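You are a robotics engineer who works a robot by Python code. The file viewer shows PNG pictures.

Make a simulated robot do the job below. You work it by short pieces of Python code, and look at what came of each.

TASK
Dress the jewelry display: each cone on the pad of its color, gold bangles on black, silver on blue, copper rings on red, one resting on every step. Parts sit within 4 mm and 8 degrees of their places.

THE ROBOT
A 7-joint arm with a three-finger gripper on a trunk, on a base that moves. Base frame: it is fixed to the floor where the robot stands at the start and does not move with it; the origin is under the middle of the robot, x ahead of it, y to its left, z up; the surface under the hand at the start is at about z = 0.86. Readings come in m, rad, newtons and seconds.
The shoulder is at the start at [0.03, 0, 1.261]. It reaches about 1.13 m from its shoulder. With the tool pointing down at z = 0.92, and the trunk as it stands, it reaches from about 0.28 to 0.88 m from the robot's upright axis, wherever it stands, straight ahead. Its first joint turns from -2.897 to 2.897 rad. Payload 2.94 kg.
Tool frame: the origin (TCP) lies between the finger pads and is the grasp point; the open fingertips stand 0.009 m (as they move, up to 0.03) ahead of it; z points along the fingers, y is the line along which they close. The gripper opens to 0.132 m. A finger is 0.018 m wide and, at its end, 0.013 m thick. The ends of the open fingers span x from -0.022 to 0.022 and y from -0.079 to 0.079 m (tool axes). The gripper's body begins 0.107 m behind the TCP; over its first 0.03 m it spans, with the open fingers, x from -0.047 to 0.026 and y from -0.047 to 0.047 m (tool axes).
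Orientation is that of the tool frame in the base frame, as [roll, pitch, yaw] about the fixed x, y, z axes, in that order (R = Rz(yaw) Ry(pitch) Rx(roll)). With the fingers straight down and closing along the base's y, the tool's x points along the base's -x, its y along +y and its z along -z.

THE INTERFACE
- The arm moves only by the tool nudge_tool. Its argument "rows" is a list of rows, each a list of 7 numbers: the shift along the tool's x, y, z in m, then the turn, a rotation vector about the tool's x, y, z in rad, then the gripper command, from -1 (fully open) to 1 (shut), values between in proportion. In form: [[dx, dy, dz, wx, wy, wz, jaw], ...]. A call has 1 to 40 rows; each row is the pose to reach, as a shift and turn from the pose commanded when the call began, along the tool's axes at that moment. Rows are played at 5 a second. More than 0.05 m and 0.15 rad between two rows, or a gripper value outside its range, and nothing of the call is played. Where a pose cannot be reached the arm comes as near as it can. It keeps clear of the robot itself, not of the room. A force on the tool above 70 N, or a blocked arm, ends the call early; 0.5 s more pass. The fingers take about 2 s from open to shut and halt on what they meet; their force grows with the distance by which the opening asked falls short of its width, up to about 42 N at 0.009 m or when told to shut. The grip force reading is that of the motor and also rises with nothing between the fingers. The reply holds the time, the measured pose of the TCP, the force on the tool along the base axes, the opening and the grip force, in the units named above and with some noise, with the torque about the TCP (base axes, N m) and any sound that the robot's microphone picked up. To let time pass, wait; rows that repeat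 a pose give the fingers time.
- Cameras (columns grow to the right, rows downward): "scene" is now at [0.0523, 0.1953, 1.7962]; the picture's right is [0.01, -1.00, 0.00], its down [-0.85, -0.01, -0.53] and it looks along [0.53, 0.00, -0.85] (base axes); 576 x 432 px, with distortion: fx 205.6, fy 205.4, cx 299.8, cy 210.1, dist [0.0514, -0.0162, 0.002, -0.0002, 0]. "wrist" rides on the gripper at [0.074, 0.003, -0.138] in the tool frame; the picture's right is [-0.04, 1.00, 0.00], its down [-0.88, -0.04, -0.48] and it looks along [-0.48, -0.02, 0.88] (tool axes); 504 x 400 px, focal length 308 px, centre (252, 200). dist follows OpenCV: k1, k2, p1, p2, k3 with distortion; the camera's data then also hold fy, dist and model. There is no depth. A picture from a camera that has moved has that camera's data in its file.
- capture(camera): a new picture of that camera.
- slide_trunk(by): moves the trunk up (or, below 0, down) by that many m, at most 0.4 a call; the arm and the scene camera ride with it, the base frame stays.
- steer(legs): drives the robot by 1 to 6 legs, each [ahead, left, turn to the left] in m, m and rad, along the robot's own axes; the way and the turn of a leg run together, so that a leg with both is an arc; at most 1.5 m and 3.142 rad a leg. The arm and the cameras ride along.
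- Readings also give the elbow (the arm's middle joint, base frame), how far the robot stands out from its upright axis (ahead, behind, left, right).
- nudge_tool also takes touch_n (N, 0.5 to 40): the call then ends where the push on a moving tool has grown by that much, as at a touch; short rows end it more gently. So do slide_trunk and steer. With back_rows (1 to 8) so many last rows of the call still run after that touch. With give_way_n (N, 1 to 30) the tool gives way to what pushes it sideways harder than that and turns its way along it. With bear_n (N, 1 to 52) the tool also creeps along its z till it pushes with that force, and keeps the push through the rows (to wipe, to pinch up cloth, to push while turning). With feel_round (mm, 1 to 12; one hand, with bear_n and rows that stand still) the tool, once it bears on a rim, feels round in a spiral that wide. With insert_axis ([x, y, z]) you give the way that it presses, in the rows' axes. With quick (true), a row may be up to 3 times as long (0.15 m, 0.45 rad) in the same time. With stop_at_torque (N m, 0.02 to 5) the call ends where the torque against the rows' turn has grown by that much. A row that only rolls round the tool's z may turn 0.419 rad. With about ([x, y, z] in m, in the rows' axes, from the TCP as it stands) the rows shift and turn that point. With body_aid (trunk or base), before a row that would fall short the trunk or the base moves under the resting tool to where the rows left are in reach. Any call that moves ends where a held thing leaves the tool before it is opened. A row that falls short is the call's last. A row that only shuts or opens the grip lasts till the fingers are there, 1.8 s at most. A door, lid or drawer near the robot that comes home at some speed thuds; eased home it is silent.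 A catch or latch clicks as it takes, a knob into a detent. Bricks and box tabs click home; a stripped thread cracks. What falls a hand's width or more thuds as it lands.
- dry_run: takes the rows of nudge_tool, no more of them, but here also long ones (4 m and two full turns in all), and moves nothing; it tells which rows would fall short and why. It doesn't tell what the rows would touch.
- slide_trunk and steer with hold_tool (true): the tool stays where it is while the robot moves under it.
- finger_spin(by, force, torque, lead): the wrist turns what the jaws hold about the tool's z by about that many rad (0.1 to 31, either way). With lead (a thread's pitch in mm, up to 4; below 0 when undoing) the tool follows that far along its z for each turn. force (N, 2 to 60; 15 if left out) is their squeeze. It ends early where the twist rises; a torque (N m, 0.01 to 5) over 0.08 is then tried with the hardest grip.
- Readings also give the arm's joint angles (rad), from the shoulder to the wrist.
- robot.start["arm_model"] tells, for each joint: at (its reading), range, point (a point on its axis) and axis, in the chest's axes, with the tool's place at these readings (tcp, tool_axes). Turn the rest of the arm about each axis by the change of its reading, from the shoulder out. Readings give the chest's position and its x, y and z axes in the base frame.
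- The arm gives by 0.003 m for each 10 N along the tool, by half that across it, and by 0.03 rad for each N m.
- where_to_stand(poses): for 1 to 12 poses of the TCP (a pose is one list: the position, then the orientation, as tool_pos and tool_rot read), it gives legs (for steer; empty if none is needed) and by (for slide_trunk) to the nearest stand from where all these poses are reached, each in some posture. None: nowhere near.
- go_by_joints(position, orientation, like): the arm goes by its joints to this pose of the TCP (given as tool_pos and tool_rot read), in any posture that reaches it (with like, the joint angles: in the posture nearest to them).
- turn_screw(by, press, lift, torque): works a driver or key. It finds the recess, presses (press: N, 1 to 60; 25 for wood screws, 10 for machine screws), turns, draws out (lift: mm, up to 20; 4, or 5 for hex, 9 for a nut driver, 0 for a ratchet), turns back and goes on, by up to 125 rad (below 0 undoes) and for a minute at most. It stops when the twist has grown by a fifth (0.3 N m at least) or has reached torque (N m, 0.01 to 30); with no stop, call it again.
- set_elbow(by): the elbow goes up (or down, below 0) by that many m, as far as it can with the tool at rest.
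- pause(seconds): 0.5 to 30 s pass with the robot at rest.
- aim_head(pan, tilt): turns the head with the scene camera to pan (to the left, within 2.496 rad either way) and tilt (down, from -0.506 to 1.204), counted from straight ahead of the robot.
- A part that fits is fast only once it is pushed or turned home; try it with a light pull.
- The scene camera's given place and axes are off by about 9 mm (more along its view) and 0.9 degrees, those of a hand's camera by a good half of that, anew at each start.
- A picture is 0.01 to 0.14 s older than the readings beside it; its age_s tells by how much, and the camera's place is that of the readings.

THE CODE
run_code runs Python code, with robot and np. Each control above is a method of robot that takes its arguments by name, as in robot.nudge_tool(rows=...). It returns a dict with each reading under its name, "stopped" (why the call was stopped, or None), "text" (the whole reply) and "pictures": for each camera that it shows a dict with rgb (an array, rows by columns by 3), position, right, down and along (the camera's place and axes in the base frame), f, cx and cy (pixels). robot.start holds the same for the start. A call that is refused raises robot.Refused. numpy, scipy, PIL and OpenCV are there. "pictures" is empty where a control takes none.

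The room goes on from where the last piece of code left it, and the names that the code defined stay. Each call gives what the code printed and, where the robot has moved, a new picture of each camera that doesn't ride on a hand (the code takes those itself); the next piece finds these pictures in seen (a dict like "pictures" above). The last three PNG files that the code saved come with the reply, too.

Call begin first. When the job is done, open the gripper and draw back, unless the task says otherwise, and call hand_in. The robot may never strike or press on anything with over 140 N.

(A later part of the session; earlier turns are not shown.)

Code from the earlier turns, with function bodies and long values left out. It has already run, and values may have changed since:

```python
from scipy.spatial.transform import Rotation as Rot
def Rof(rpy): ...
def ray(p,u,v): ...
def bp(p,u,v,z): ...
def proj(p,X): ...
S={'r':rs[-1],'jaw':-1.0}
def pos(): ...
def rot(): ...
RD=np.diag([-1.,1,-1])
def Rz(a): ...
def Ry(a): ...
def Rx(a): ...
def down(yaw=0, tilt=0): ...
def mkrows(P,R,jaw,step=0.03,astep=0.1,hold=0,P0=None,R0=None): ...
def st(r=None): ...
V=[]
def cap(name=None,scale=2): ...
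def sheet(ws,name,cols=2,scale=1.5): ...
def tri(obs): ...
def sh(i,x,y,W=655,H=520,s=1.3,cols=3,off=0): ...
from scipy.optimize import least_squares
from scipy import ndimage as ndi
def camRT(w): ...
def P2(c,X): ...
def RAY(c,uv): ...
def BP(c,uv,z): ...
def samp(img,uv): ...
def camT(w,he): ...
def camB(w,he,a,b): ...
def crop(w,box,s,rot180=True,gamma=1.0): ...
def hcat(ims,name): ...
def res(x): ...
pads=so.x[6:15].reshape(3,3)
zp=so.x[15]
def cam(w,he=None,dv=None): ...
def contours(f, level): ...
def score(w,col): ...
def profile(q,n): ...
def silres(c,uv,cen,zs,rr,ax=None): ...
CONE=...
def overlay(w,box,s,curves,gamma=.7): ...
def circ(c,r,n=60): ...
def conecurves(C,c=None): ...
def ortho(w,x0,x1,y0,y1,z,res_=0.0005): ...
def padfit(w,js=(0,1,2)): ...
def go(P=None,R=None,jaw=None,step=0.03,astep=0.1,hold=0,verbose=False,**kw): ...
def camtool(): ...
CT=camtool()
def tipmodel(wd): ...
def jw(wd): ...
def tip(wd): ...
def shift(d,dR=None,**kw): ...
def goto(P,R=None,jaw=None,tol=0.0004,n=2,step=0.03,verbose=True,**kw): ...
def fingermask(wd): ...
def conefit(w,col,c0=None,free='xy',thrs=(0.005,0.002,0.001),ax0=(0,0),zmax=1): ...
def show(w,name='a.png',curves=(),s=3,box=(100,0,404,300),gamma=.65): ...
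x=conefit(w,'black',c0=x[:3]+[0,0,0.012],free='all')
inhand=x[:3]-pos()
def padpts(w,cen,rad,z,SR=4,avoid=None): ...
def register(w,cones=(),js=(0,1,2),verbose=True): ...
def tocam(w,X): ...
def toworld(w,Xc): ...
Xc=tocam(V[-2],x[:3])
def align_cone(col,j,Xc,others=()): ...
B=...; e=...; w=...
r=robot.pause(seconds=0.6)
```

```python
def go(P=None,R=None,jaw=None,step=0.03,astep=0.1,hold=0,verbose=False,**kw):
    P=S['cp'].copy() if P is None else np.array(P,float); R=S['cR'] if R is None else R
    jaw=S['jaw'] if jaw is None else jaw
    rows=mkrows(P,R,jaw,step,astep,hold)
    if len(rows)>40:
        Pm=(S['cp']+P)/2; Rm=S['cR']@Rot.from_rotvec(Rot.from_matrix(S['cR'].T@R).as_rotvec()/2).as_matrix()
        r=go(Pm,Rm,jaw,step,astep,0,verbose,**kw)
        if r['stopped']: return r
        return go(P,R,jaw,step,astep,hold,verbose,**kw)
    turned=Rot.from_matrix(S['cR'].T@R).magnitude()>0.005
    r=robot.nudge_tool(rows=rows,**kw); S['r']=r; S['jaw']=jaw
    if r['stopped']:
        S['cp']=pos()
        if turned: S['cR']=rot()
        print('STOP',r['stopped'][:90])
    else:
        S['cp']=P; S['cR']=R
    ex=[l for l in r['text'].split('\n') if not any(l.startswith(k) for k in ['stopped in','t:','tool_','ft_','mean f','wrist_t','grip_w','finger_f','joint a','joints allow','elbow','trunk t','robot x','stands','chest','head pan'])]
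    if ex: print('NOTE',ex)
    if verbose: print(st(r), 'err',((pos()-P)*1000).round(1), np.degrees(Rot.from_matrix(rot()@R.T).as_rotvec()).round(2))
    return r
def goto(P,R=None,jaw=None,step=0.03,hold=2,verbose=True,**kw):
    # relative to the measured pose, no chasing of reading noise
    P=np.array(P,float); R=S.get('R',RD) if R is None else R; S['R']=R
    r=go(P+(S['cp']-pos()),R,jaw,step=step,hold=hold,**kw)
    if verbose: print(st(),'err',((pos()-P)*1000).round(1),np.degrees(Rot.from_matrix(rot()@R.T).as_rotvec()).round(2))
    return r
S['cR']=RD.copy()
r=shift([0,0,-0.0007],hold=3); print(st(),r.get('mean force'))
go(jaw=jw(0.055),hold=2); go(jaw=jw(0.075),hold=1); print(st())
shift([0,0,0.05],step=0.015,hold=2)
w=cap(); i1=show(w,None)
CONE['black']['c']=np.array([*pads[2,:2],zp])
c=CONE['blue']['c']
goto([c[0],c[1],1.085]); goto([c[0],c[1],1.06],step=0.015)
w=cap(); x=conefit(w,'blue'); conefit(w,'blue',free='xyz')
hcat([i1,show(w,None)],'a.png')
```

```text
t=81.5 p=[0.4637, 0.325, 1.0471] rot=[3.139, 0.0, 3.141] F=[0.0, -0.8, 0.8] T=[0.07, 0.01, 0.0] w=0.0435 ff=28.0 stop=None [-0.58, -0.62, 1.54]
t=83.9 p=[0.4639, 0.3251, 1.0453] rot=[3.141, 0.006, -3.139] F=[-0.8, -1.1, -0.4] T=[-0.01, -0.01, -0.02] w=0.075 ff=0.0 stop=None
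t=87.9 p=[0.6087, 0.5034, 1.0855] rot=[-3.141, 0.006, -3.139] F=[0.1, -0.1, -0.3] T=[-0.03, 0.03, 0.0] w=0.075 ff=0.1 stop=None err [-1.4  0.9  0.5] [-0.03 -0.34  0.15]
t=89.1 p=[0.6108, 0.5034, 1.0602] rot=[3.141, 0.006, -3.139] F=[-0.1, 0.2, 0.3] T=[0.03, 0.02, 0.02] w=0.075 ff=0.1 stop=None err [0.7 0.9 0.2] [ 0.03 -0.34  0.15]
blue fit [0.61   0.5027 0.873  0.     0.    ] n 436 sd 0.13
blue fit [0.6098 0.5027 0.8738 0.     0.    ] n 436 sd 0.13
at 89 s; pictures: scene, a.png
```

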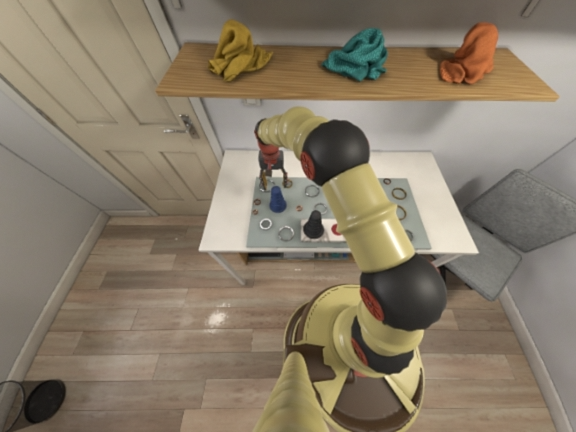

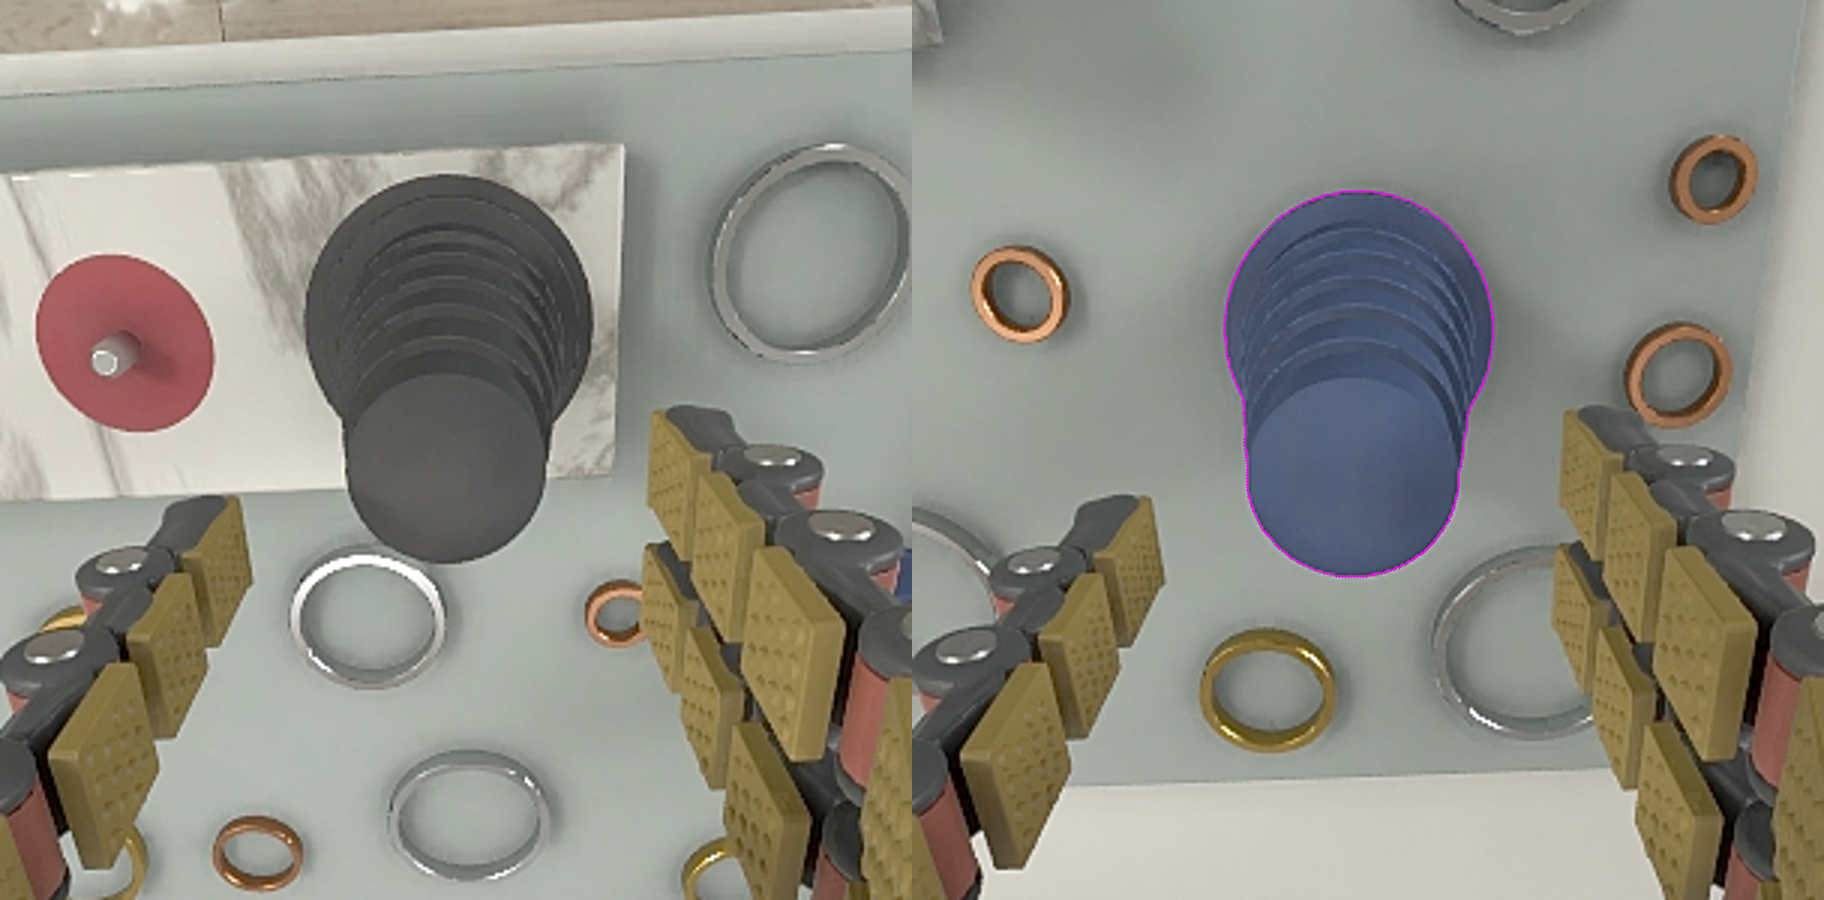

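```python
def toolpose(w):
    # tool pose consistent with the camera pose used for measuring
    c=cam(w); R=c[0]@CT[0].T; return R, c[1]-R@CT[1]
def level(R=None):
    R=S['R'] if R is None else R
    e=Rot.from_matrix(rot()@R.T).as_rotvec()
    if np.linalg.norm(e)>np.radians(0.2):
        S['cR']=Rot.from_rotvec(e*0.8).as_matrix()@R; go(None,R,hold=2)
        print('levelled',np.degrees(e).round(2),np.degrees(Rot.from_matrix(rot()@R.T).as_rotvec()).round(2))
def grab_cone(col,zg,wopen,wgrip):
    level()
    w=cap(); x=conefit(w,col); T=toolpose(w)[1]
    r=shift([x[0]-T[0],x[1]-T[1],zg-T[2]],jaw=jw(wopen),step=0.01,touch_n=6,hold=2)
    if r['stopped']: return
    w=cap(); x=conefit(w,col); T=toolpose(w)[1]; e=x[:2]-T[:2]; print('rel',(e*1000).round(1),T.round(4))
    if np.linalg.norm(e)>0.0007: shift([e[0],e[1],0],hold=2)
    go(jaw=jw(wgrip+0.012),hold=1); go(jaw=jw(wgrip),hold=4); print(st())
    r=shift([0,0,0.012],step=0.004,hold=3); print(st(), r.get('mean force'))
    w=cap(); x=conefit(w,col,c0=x[:3]+[0,0,0.012],free='all'); print('in hand',((x[:3]-toolpose(w)[1])*1000).round(1))
    return w,x
w,x=grab_cone('blue',1.023,0.066,0.036)
Xc=tocam(w,x[:3]); show(w)
```

```text
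levelled [ 0.03 -0.34  0.15] [-0.09  0.29  0.03]
blue fit [0.609  0.5032 0.873  0.     0.    ] n 432 sd 0.13
blue fit [0.6102 0.5029 0.873  0.     0.    ] n 508 sd 0.12
rel [-0.4  1.4] [0.6106 0.5014 1.0235]
t=95.4 p=[0.6092, 0.502, 1.0229] rot=[-3.138, -0.003, -3.141] F=[-0.2, -0.4, 0.8] T=[-0.16, 0.0, 0.02] w=0.0433 ff=25.0 stop=None
t=96.9 p=[0.6089, 0.5034, 1.0347] rot=[3.139, -0.002, 3.14] F=[0.0, -0.7, -1.5] T=[0.01, 0.0, 0.01] w=0.0433 ff=25.0 stop=None [0.36, -0.07, -1.5]
blue fit [ 0.6088  0.5048  0.8843  0.0031 -0.0087] n 362 sd 0.08
in hand [ 1.000e-01  1.500e+00 -1.505e+02]
at 97 s; pictures: scene, a.png
```

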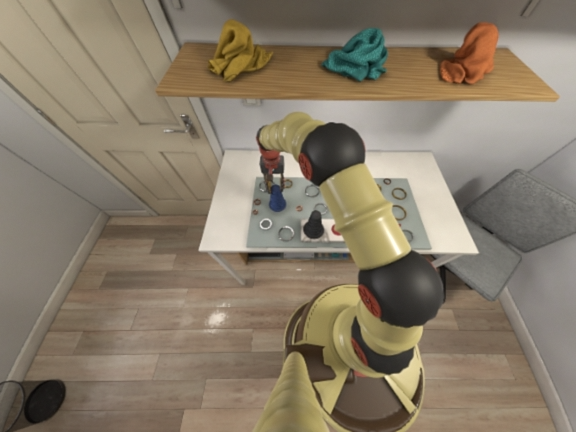

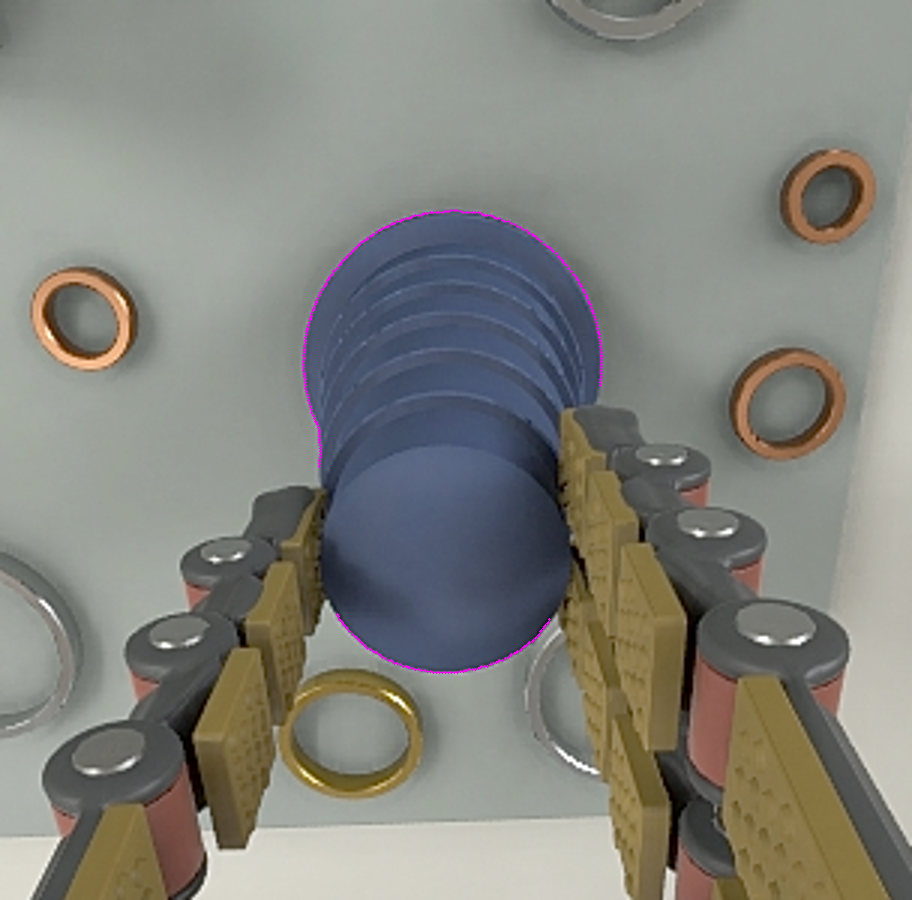

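```python
shift([0,0,0.03],step=0.015)
goto([0.59,0.20,1.08],step=0.025,hold=0)
goto([0.57,0.0938,1.092],step=0.025,hold=0)
goto([pads[0,0],pads[0,1]-0.001,1.092],step=0.02,hold=3)
oth=[('black',CONE['black']['c'])]
w,B,e=align_cone('blue',0,Xc,oth)
shift([e[0],e[1],0.929-B[2]],step=0.005,hold=3)
w,B,e=align_cone('blue',0,Xc,oth)
if np.linalg.norm(e)>0.0006:
    shift([e[0]*.7,e[1]*.7,0],hold=3); w,B,e=align_cone('blue',0,Xc,oth)
show(w,box=(0,0,504,300),curves=conecurves(CONE['blue'],B))
```

```text
t=100.9 p=[0.5896, 0.1985, 1.0814] rot=[-3.139, -0.005, 3.139] F=[0.2, 0.3, -1.9] T=[0.0, -0.02, 0.0] w=0.0433 ff=25.0 stop=None err [-0.4 -1.5  1.4] [-0.15  0.29 -0.15]
t=102.9 p=[0.5716, 0.0913, 1.0925] rot=[-3.139, -0.005, 3.139] F=[0.4, 0.2, -1.6] T=[-0.03, 0.0, -0.02] w=0.0433 ff=25.4 stop=None err [ 1.6 -2.5  0.5] [-0.15  0.29 -0.15]
t=105.6 p=[0.4604, 0.0976, 1.0907] rot=[-3.139, -0.005, 3.139] F=[0.6, 0.0, -1.5] T=[0.02, 0.01, 0.03] w=0.0433 ff=24.9 stop=None err [-2.7  4.8 -1.3] [-0.15  0.29 -0.15]
reg [(0, 41), (1, 114), (2, 68)] [ 1.5 -0.9  0.3 -0.1 -0.4  2.4] 0.12
base [0.462  0.0977 0.9402] err mm [ 1.05 -3.88]
reg [(0, 50), (1, 116), (2, 63)] [-0.4  0.1  0.1  0.2  0.1  2.3] 0.12
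base [0.4628 0.0941 0.929 ] err mm [ 0.31 -0.32]
at 107 s; pictures: scene, a.png
```

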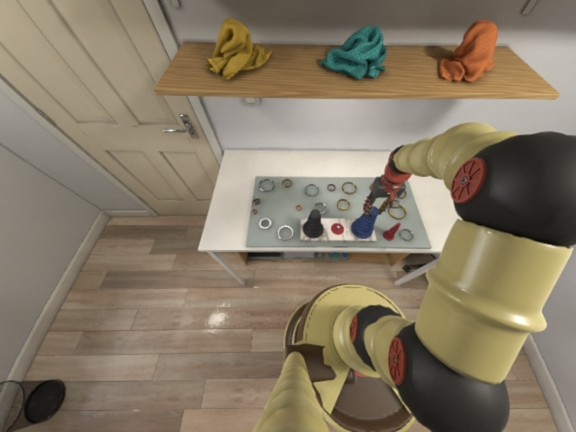

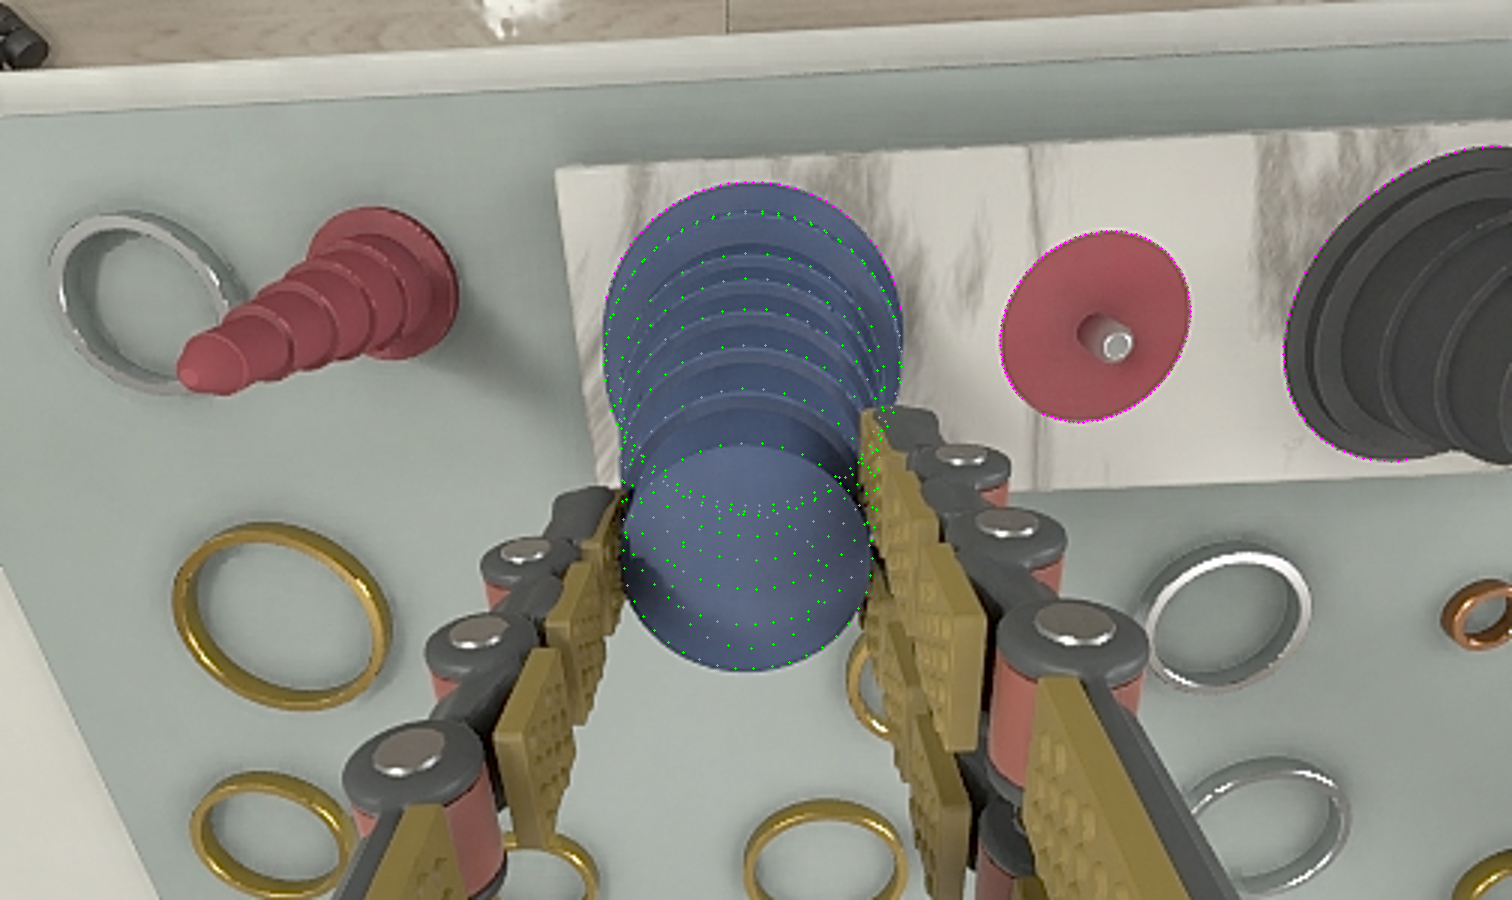

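```python
def lower_cone(col,j,Xc,oth):
    r=shift([0,0,-0.020],step=0.002,touch_n=3,hold=2); print(st(),r.get('mean force'))
    w,B,e=align_cone(col,j,Xc,oth)
    if not r['stopped']:
        r=shift([0,0,-0.017],step=0.0012,touch_n=3,hold=2); print(st(),r.get('mean force'))
        w,B,e=align_cone(col,j,Xc,oth)
    r=robot.pause(seconds=0.6); S['r']=r; print(st(),r.get('mean force'))
    show(w,box=(0,0,504,300),curves=conecurves(CONE[col],B))
    return B
B=lower_cone('blue',0,Xc,oth)
```

```text
t=109.7 p=[0.4618, 0.0917, 1.0605] rot=[-3.139, -0.003, 3.139] F=[0.6, 0.0, -1.7] T=[0.03, 0.02, 0.0] w=0.0433 ff=25.5 stop=None [0.18, 0.03, -1.87]
reg [(0, 58), (1, 115), (2, 58)] [ 0.3  0.3  0.2  0.3 -0.   3. ] 0.11
base [0.4624 0.0935 0.9102] err mm [0.63 0.28]
STOP stopped in row 14: the force on the tool changed by as much as was asked; the commanded po
t=113.0 p=[0.4615, 0.0933, 1.0481] rot=[-3.138, -0.005, 3.139] F=[0.8, 0.7, -1.4] T=[-0.03, 0.01, -0.02] w=0.0433 ff=25.3 stop=stopped in row 14: the force on the tool changed by as much as was asked; the commanded pose now lies on the row's line, as far along as the tool got None
reg [(0, 70), (1, 115), (2, 55)] [ 0.8 -0.2  0.1  0.7 -0.2  2.7] 0.11
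base [0.4626 0.0939 0.8975] err mm [ 0.5  -0.08]
t=113.6 p=[0.4624, 0.0932, 1.0489] rot=[-3.139, -0.005, 3.139] F=[0.5, 0.2, -1.2] T=[0.02, 0.01, 0.02] w=0.0433 ff=25.3 stop=None [-0.13, 0.18, -1.65]
at 114 s; pictures: scene, a.png
```

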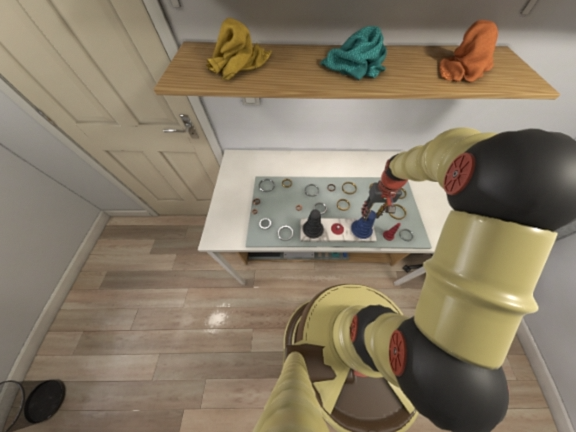

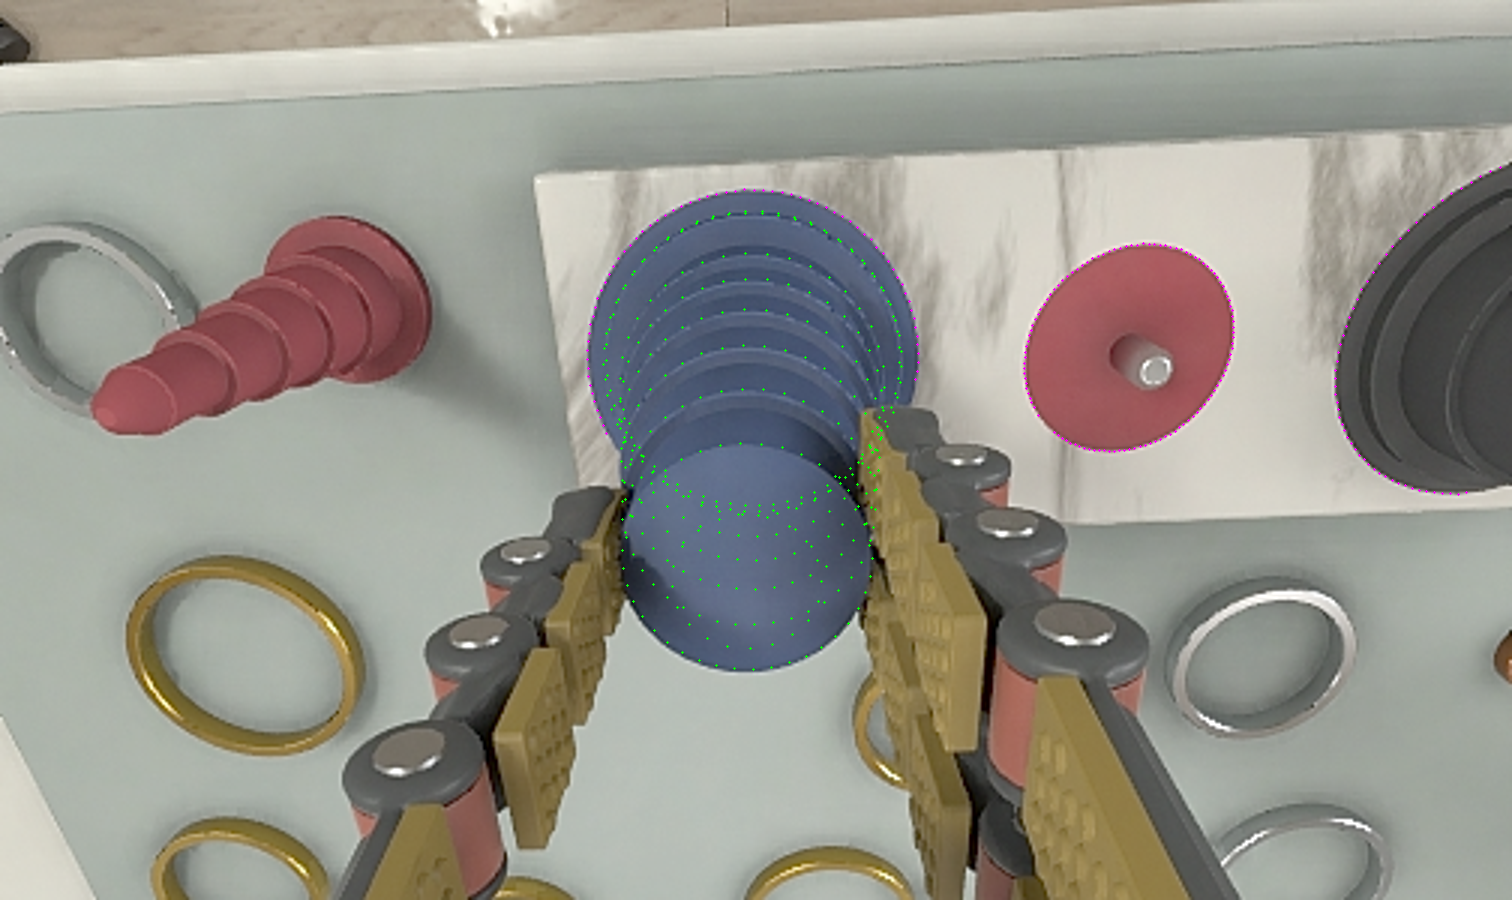

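```python
r=shift([0,0,-0.0007],hold=3); print(st(),r.get('mean force'))
go(jaw=jw(0.055),hold=2); go(jaw=jw(0.075),hold=1); print(st())
shift([0,0,0.05],step=0.015,hold=2)
CONE['blue']['c']=np.array([*pads[0,:2],zp])
w=cap(); i1=show(w,None)
c=CONE['red']['c']
goto([c[0],c[1],1.095],hold=0); goto([c[0],c[1],1.04],step=0.015,jaw=jw(0.05))
def level(R=None):
    R=S['R'] if R is None else R
    e=Rot.from_matrix(rot()@R.T).as_rotvec()
    if np.linalg.norm(e)>np.radians(0.45):
        S['cR']=Rot.from_rotvec(e*0.5).as_matrix()@R; go(None,R,hold=2)
        print('levelled',np.degrees(e).round(2),np.degrees(Rot.from_matrix(rot()@R.T).as_rotvec()).round(2))
w,x=grab_cone('red',0.9775,0.042,0.0145)
Xc=tocam(w,x[:3]); hcat([i1,show(w,None)],'a.png')
```

```text
t=114.4 p=[0.4624, 0.0932, 1.0489] rot=[-3.139, -0.005, 3.139] F=[0.0, 0.6, -1.6] T=[0.05, 0.02, 0.04] w=0.0433 ff=25.1 stop=None [0.03, 0.21, -1.48]
t=116.8 p=[0.4625, 0.0922, 1.0474] rot=[-3.139, -0.006, 3.139] F=[-0.5, -0.8, 0.1] T=[0.0, 0.0, -0.01] w=0.0752 ff=0.0 stop=None
t=120.4 p=[0.4417, -0.0344, 1.0958] rot=[-3.139, -0.006, 3.139] F=[0.4, -0.1, 0.2] T=[-0.02, 0.01, 0.02] w=0.0752 ff=0.2 stop=None err [0.8 0.4 0.8] [-0.15  0.34 -0.15]
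t=121.8 p=[0.4402, -0.0344, 1.0391] rot=[-3.141, -0.006, 3.141] F=[0.3, 0.3, 0.1] T=[0.01, -0.01, 0.02] w=0.05 ff=0.0 stop=None err [-0.7  0.4 -0.9] [-0.03  0.34 -0.03]
red fit [ 0.4415 -0.0353  0.8732  0.      0.    ] n 274 sd 0.1
red fit [ 0.4421 -0.0346  0.8732  0.      0.    ] n 380 sd 0.11
rel [-0.4  0.3] [ 0.4426 -0.035   0.9777]
t=127.8 p=[0.4429, -0.0349, 0.9782] rot=[3.139, -0.002, 3.141] F=[-0.3, -0.5, 0.2] T=[0.02, -0.01, 0.02] w=0.0198 ff=15.8 stop=None
t=129.3 p=[0.4419, -0.036, 0.9894] rot=[3.139, 0.0, 3.141] F=[-0.2, -0.3, 0.1] T=[-0.04, -0.02, -0.01] w=0.0199 ff=16.4 stop=None [-0.41, 0.14, 0.57]
red fit [ 0.4404 -0.0355  0.8738 -0.0039 -0.0024] n 235 sd 0.09
in hand [  -1.7    0.7 -116. ]
at 129 s; pictures: scene, a.png
```

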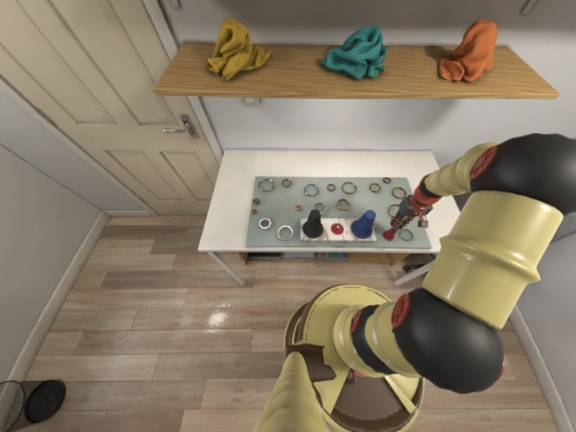

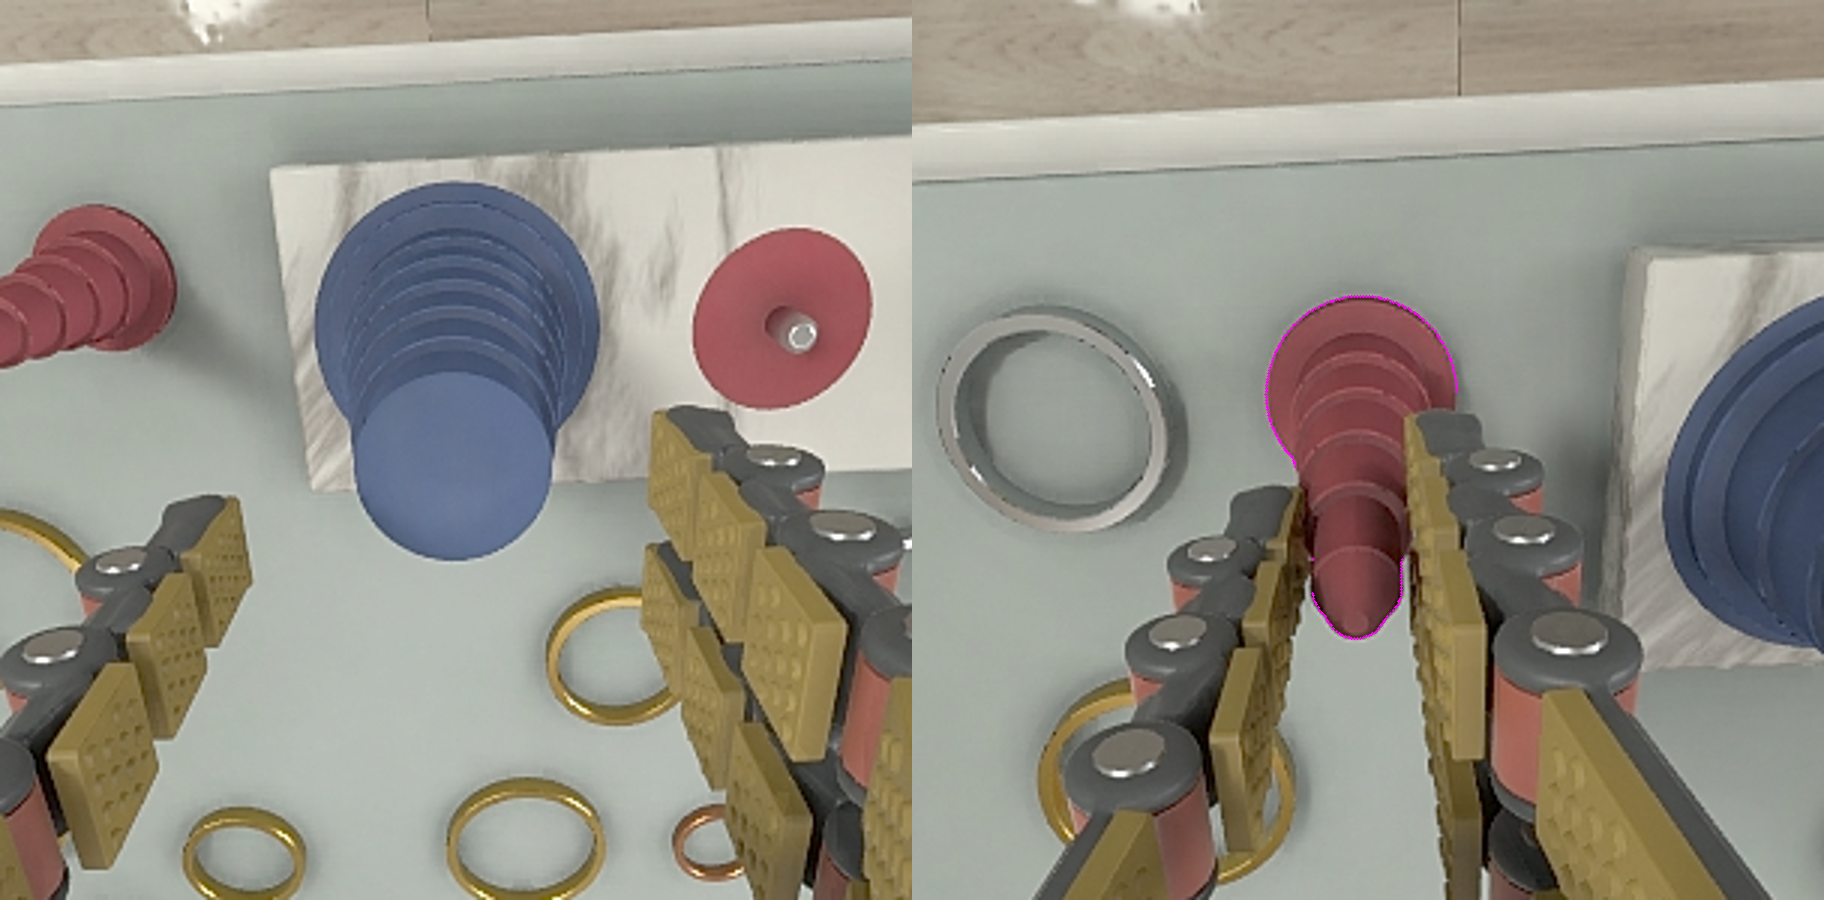

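```python
print(S['r']['text'])
w2=cap()
for ww in (V[-3],V[-2],V[-1]):
    xx=conefit(ww,'red',c0=[0.442,-0.035,0.8732],free='xyz'); print(toolpose(ww)[1].round(4))
    xx=conefit(ww,'red',c0=[0.442,-0.035,0.8852],free='xyz')
hcat([crop(V[-3],(190,80,310,260),6,False,.6),crop(V[-1],(190,80,310,260),6,False,.6)],'a.png')
```

```text
t: 129.3
tool_pos: [0.4419, -0.036, 0.9894]
tool_rot: [3.139, 0.0, 3.141]
ft_force: [-0.2, -0.3, 0.1]
mean force: [-0.41, 0.14, 0.57]
wrist_torque: [-0.04, -0.02, -0.01]
grip_width: 0.0199
finger_force: 16.4
joint angles: [0.543, 0.016, 0.86, 1.642, 0.003, 0.621, -0.546]
elbow: [0.2061, 0.1065, 1.572]
joints allow a turn about the tool's z of: [3.491, -2.443]
trunk travel left (down, up): [-0.3, 0.24]
robot x, y, heading: [0.0008, 0.2098, 0.004]
stands out: [0.509, 0.27, 0.27, 0.31]
chest position: [0.0052, 0.2115, 1.2366]
chest axes: [[1.0, -0.0005, -0.0035], [0.0005, 1.0, 0.0008], [0.0035, -0.0008, 1.0]]
head pan, tilt: [0.012, 1.005]
red fit [ 0.442  -0.0346  0.8736  0.      0.    ] n 380 sd 0.12
[ 0.4426 -0.035   0.9777]
red fit [ 0.442  -0.0346  0.8736  0.      0.    ] n 380 sd 0.12
red fit [ 0.4405 -0.0356  0.8728  0.      0.    ] n 235 sd 0.14
[ 0.4421 -0.0362  0.9897]
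red fit [ 0.4405 -0.0356  0.8728  0.      0.    ] n 235 sd 0.14
red fit [ 0.4405 -0.0356  0.8729  0.      0.    ] n 235 sd 0.14
[ 0.4421 -0.0362  0.9897]
red fit [ 0.4405 -0.0356  0.8729  0.      0.    ] n 235 sd 0.14
at 129 s; pictures: a.png
```

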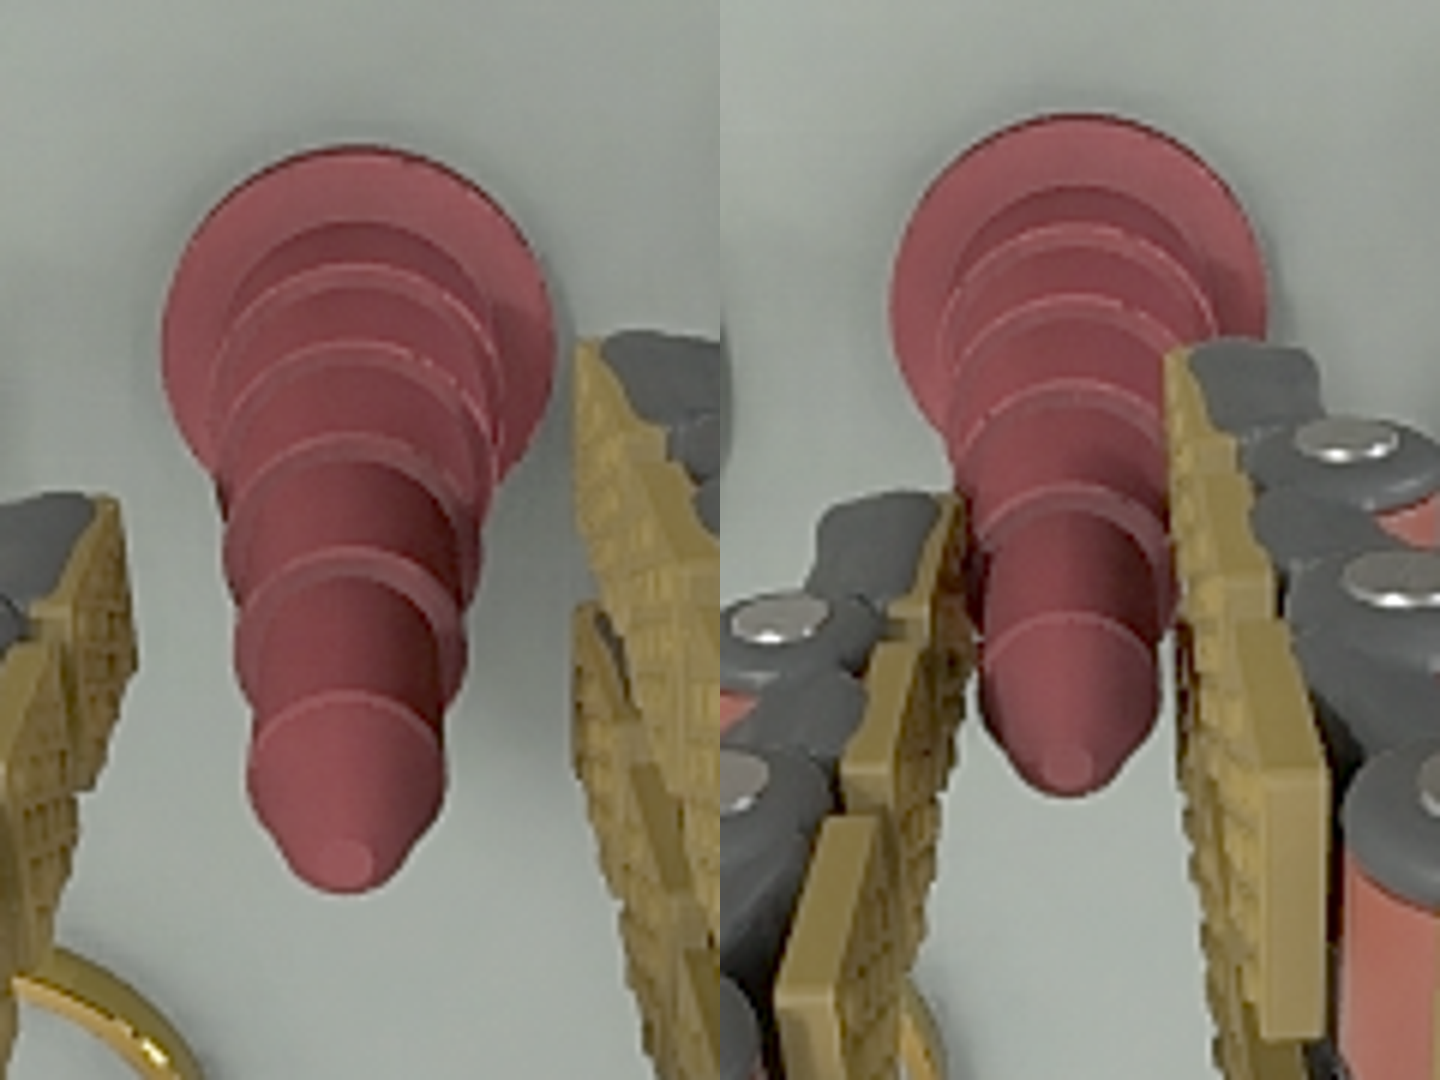

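```python
go(jaw=jw(0.04),hold=2); print(st())
w=cap(); x=conefit(w,'red',c0=[0.4405,-0.0356,0.8732]); T=toolpose(w)[1]; print(T)
r=shift([x[0]-T[0],x[1]-T[1],0.978-T[2]],step=0.005,touch_n=4,hold=2); print(st())
w=cap(); x=conefit(w,'red',c0=x[:3]); T=toolpose(w)[1]; print(((x[:3]-T)*1000).round(1))
for wd in (0.026,0.021,0.017,0.013,0.009):
    r=go(jaw=jw(wd),hold=3); print(wd,st(),r.get('mean force'))
wa=cap(); x=conefit(wa,'red',c0=x[:3],free='xya'); T=toolpose(wa)[1]; print(((x[:3]-T)*1000).round(1))
r=shift([0,0,0.005],step=0.002,hold=3); print(st(),r.get('mean force'))
w=cap(); x=conefit(w,'red',c0=x[:3],free='all'); T=toolpose(w)[1]; print(((x[:3]-T)*1000).round(1))
hcat([crop(wa,(190,80,310,260),6,False,.6),crop(w,(190,80,310,260),6,False,.6)],'a.png')
```

```text
t=130.7 p=[0.4419, -0.0356, 0.9892] rot=[3.139, -0.002, 3.141] F=[0.8, -0.7, 1.0] T=[0.02, -0.01, 0.03] w=0.0397 ff=0.2 stop=None
red fit [ 0.4403 -0.0355  0.8732  0.      0.    ] n 352 sd 0.11
[ 0.44213679 -0.03578147  0.98954813]
t=132.1 p=[0.4399, -0.0356, 0.9772] rot=[3.139, -0.002, 3.141] F=[0.5, 0.2, 0.3] T=[0.01, -0.01, -0.01] w=0.0397 ff=0.0 stop=None
red fit [ 0.4398 -0.0346  0.8732  0.      0.    ] n 364 sd 0.13
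[ 1.000e-01  6.000e-01 -1.039e+02]
0.026 t=133.5 p=[0.4401, -0.0355, 0.9775] rot=[3.14, -0.003, -3.141] F=[-0.5, -0.2, -0.4] T=[-0.01, 0.02, -0.01] w=0.0259 ff=0.0 stop=None [-0.3, -0.03, -0.07]
0.021 t=135.4 p=[0.4413, -0.036, 0.9788] rot=[-3.138, -0.006, -3.14] F=[1.3, -0.7, -0.5] T=[0.03, -0.02, 0.01] w=0.0213 ff=0.1 stop=None [0.03, -0.01, -0.12]
0.017 t=136.8 p=[0.4413, -0.0358, 0.9783] rot=[-3.14, 0.0, 3.141] F=[0.1, 0.0, 0.4] T=[0.02, 0.04, -0.01] w=0.0196 ff=5.2 stop=None [0.12, 0.14, 0.05]
0.013 t=138.2 p=[0.4413, -0.0356, 0.9785] rot=[3.141, -0.001, 3.141] F=[0.2, -0.7, -0.3] T=[0.03, -0.02, 0.01] w=0.0192 ff=22.3 stop=None [-0.12, 0.18, -0.07]
0.009 t=139.6 p=[0.4414, -0.0365, 0.9787] rot=[3.141, -0.001, 3.141] F=[0.0, 0.2, 0.0] T=[0.04, 0.01, 0.01] w=0.0192 ff=42.2 stop=None [0.01, -0.02, 0.2]
red fit [ 0.4415 -0.0361  0.8732 -0.0026 -0.0013] n 214 sd 0.11
[   0.6    0.7 -105.3]
t=140.9 p=[0.4399, -0.0352, 0.9827] rot=[3.141, -0.001, 3.141] F=[0.0, -0.5, -0.8] T=[0.03, -0.03, 0.02] w=0.0192 ff=41.6 stop=None [-0.14, 0.22, -0.4]
red fit [ 0.4403 -0.0343  0.8795 -0.0106 -0.0024] n 215 sd 0.09
[   0.2    0.9 -103.3]
at 141 s; pictures: scene, a.png
```

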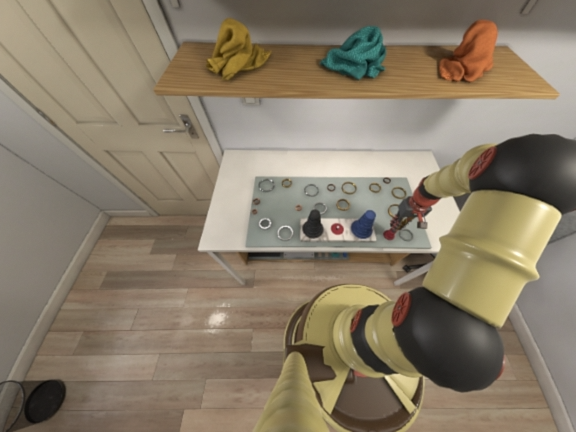

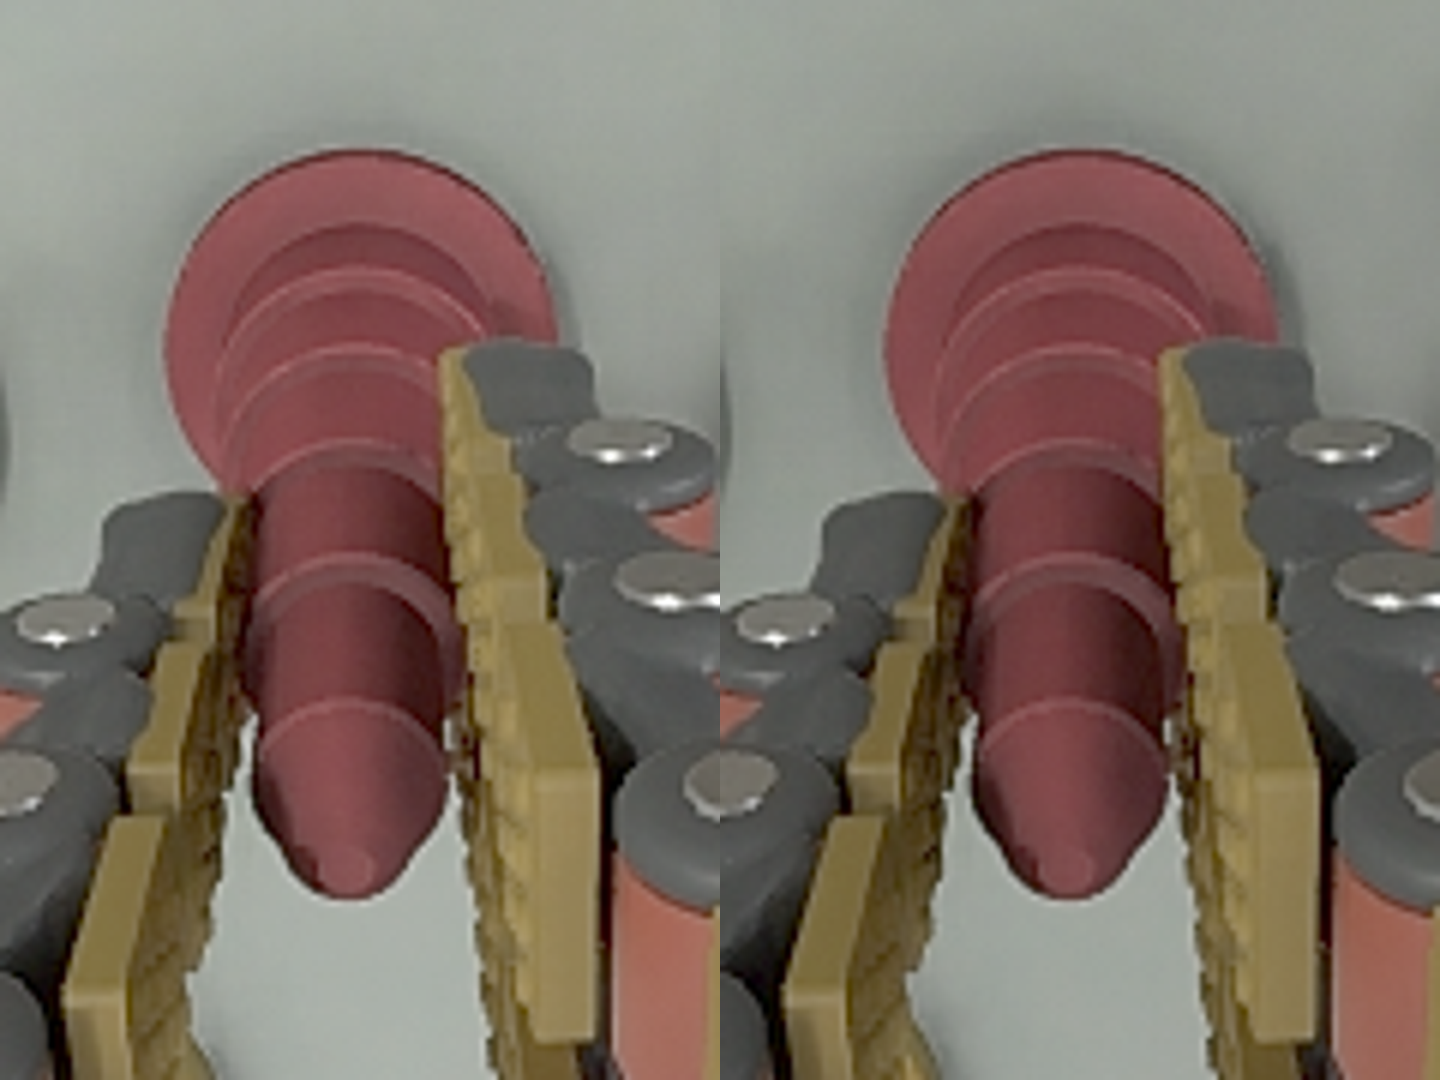

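```python
x=conefit(w,'red',c0=x[:3],free='xyz'); print(((x[:3]-toolpose(w)[1])*1000).round(1)); 
x=conefit(w,'red',c0=[x[0],x[1],toolpose(w)[1][2]-0.1043],free='xya'); print(((x[:3]-toolpose(w)[1])*1000).round(1))
Xc=tocam(w,x[:3])
goto([0.441,-0.035,1.18],step=0.025,hold=0)
goto([pads[1,0],pads[1,1],1.18],step=0.03,hold=1)
goto([pads[1,0],pads[1,1],1.05],step=0.02,hold=3,touch_n=5)
oth=[('black',CONE['black']['c']),('blue',CONE['blue']['c'])]
w,B,e=align_cone('red',1,Xc,oth)
shift([e[0],e[1],0.929-B[2]],step=0.005,hold=3)
w,B,e=align_cone('red',1,Xc,oth)
if np.linalg.norm(e)>0.0006:
    shift([e[0]*.7,e[1]*.7,0],hold=3); w,B,e=align_cone('red',1,Xc,oth)
show(w,box=(0,0,504,300),curves=conecurves(CONE['red'],B))
```

```text
red fit [ 0.4406 -0.0345  0.8772  0.      0.    ] n 215 sd 0.17
[   0.6    0.7 -105.6]
red fit [ 0.4404 -0.0344  0.8785 -0.0064 -0.0022] n 215 sd 0.1
[   0.4    0.9 -104.3]
t=143.0 p=[0.4413, -0.034, 1.1801] rot=[3.141, -0.001, 3.141] F=[0.5, 0.6, -0.1] T=[0.03, 0.02, 0.03] w=0.0192 ff=41.8 stop=None err [0.3 1.  0.1] [ 0.03  0.06 -0.03]
t=146.1 p=[0.4623, 0.2078, 1.1787] rot=[-3.14, -0.001, 3.141] F=[-0.1, -0.3, 0.6] T=[0.01, 0.01, -0.01] w=0.0192 ff=42.1 stop=None err [-0.8 -0.9 -1.3] [-0.09  0.06 -0.03]
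t=152.1 p=[0.4639, 0.2086, 1.05] rot=[-3.14, -0.001, 3.141] F=[0.0, -0.1, -1.0] T=[0.0, -0.01, 0.02] w=0.0192 ff=41.7 stop=None err [ 0.8 -0.1  0. ] [-0.09  0.06 -0.03]
reg [(0, 81), (1, 64), (2, 81)] [ 0.2 -0.4  0.7 -1.3  0.   0.9] 0.12
base [0.465  0.2084 0.9465] err mm [-1.9   0.27]
reg [(0, 80), (1, 63), (2, 78)] [-0.1 -0.3 -1.4 -1.4  0.2  1. ] 0.11
base [0.4629 0.2095 0.9289] err mm [ 0.16 -0.8 ]
reg [(0, 80), (1, 63), (2, 78)] [-0.1 -0.3 -1.3 -1.4  0.2  0.9] 0.12
base [0.4629 0.2095 0.9291] err mm [ 0.22 -0.79]
at 155 s; pictures: scene, a.png
```

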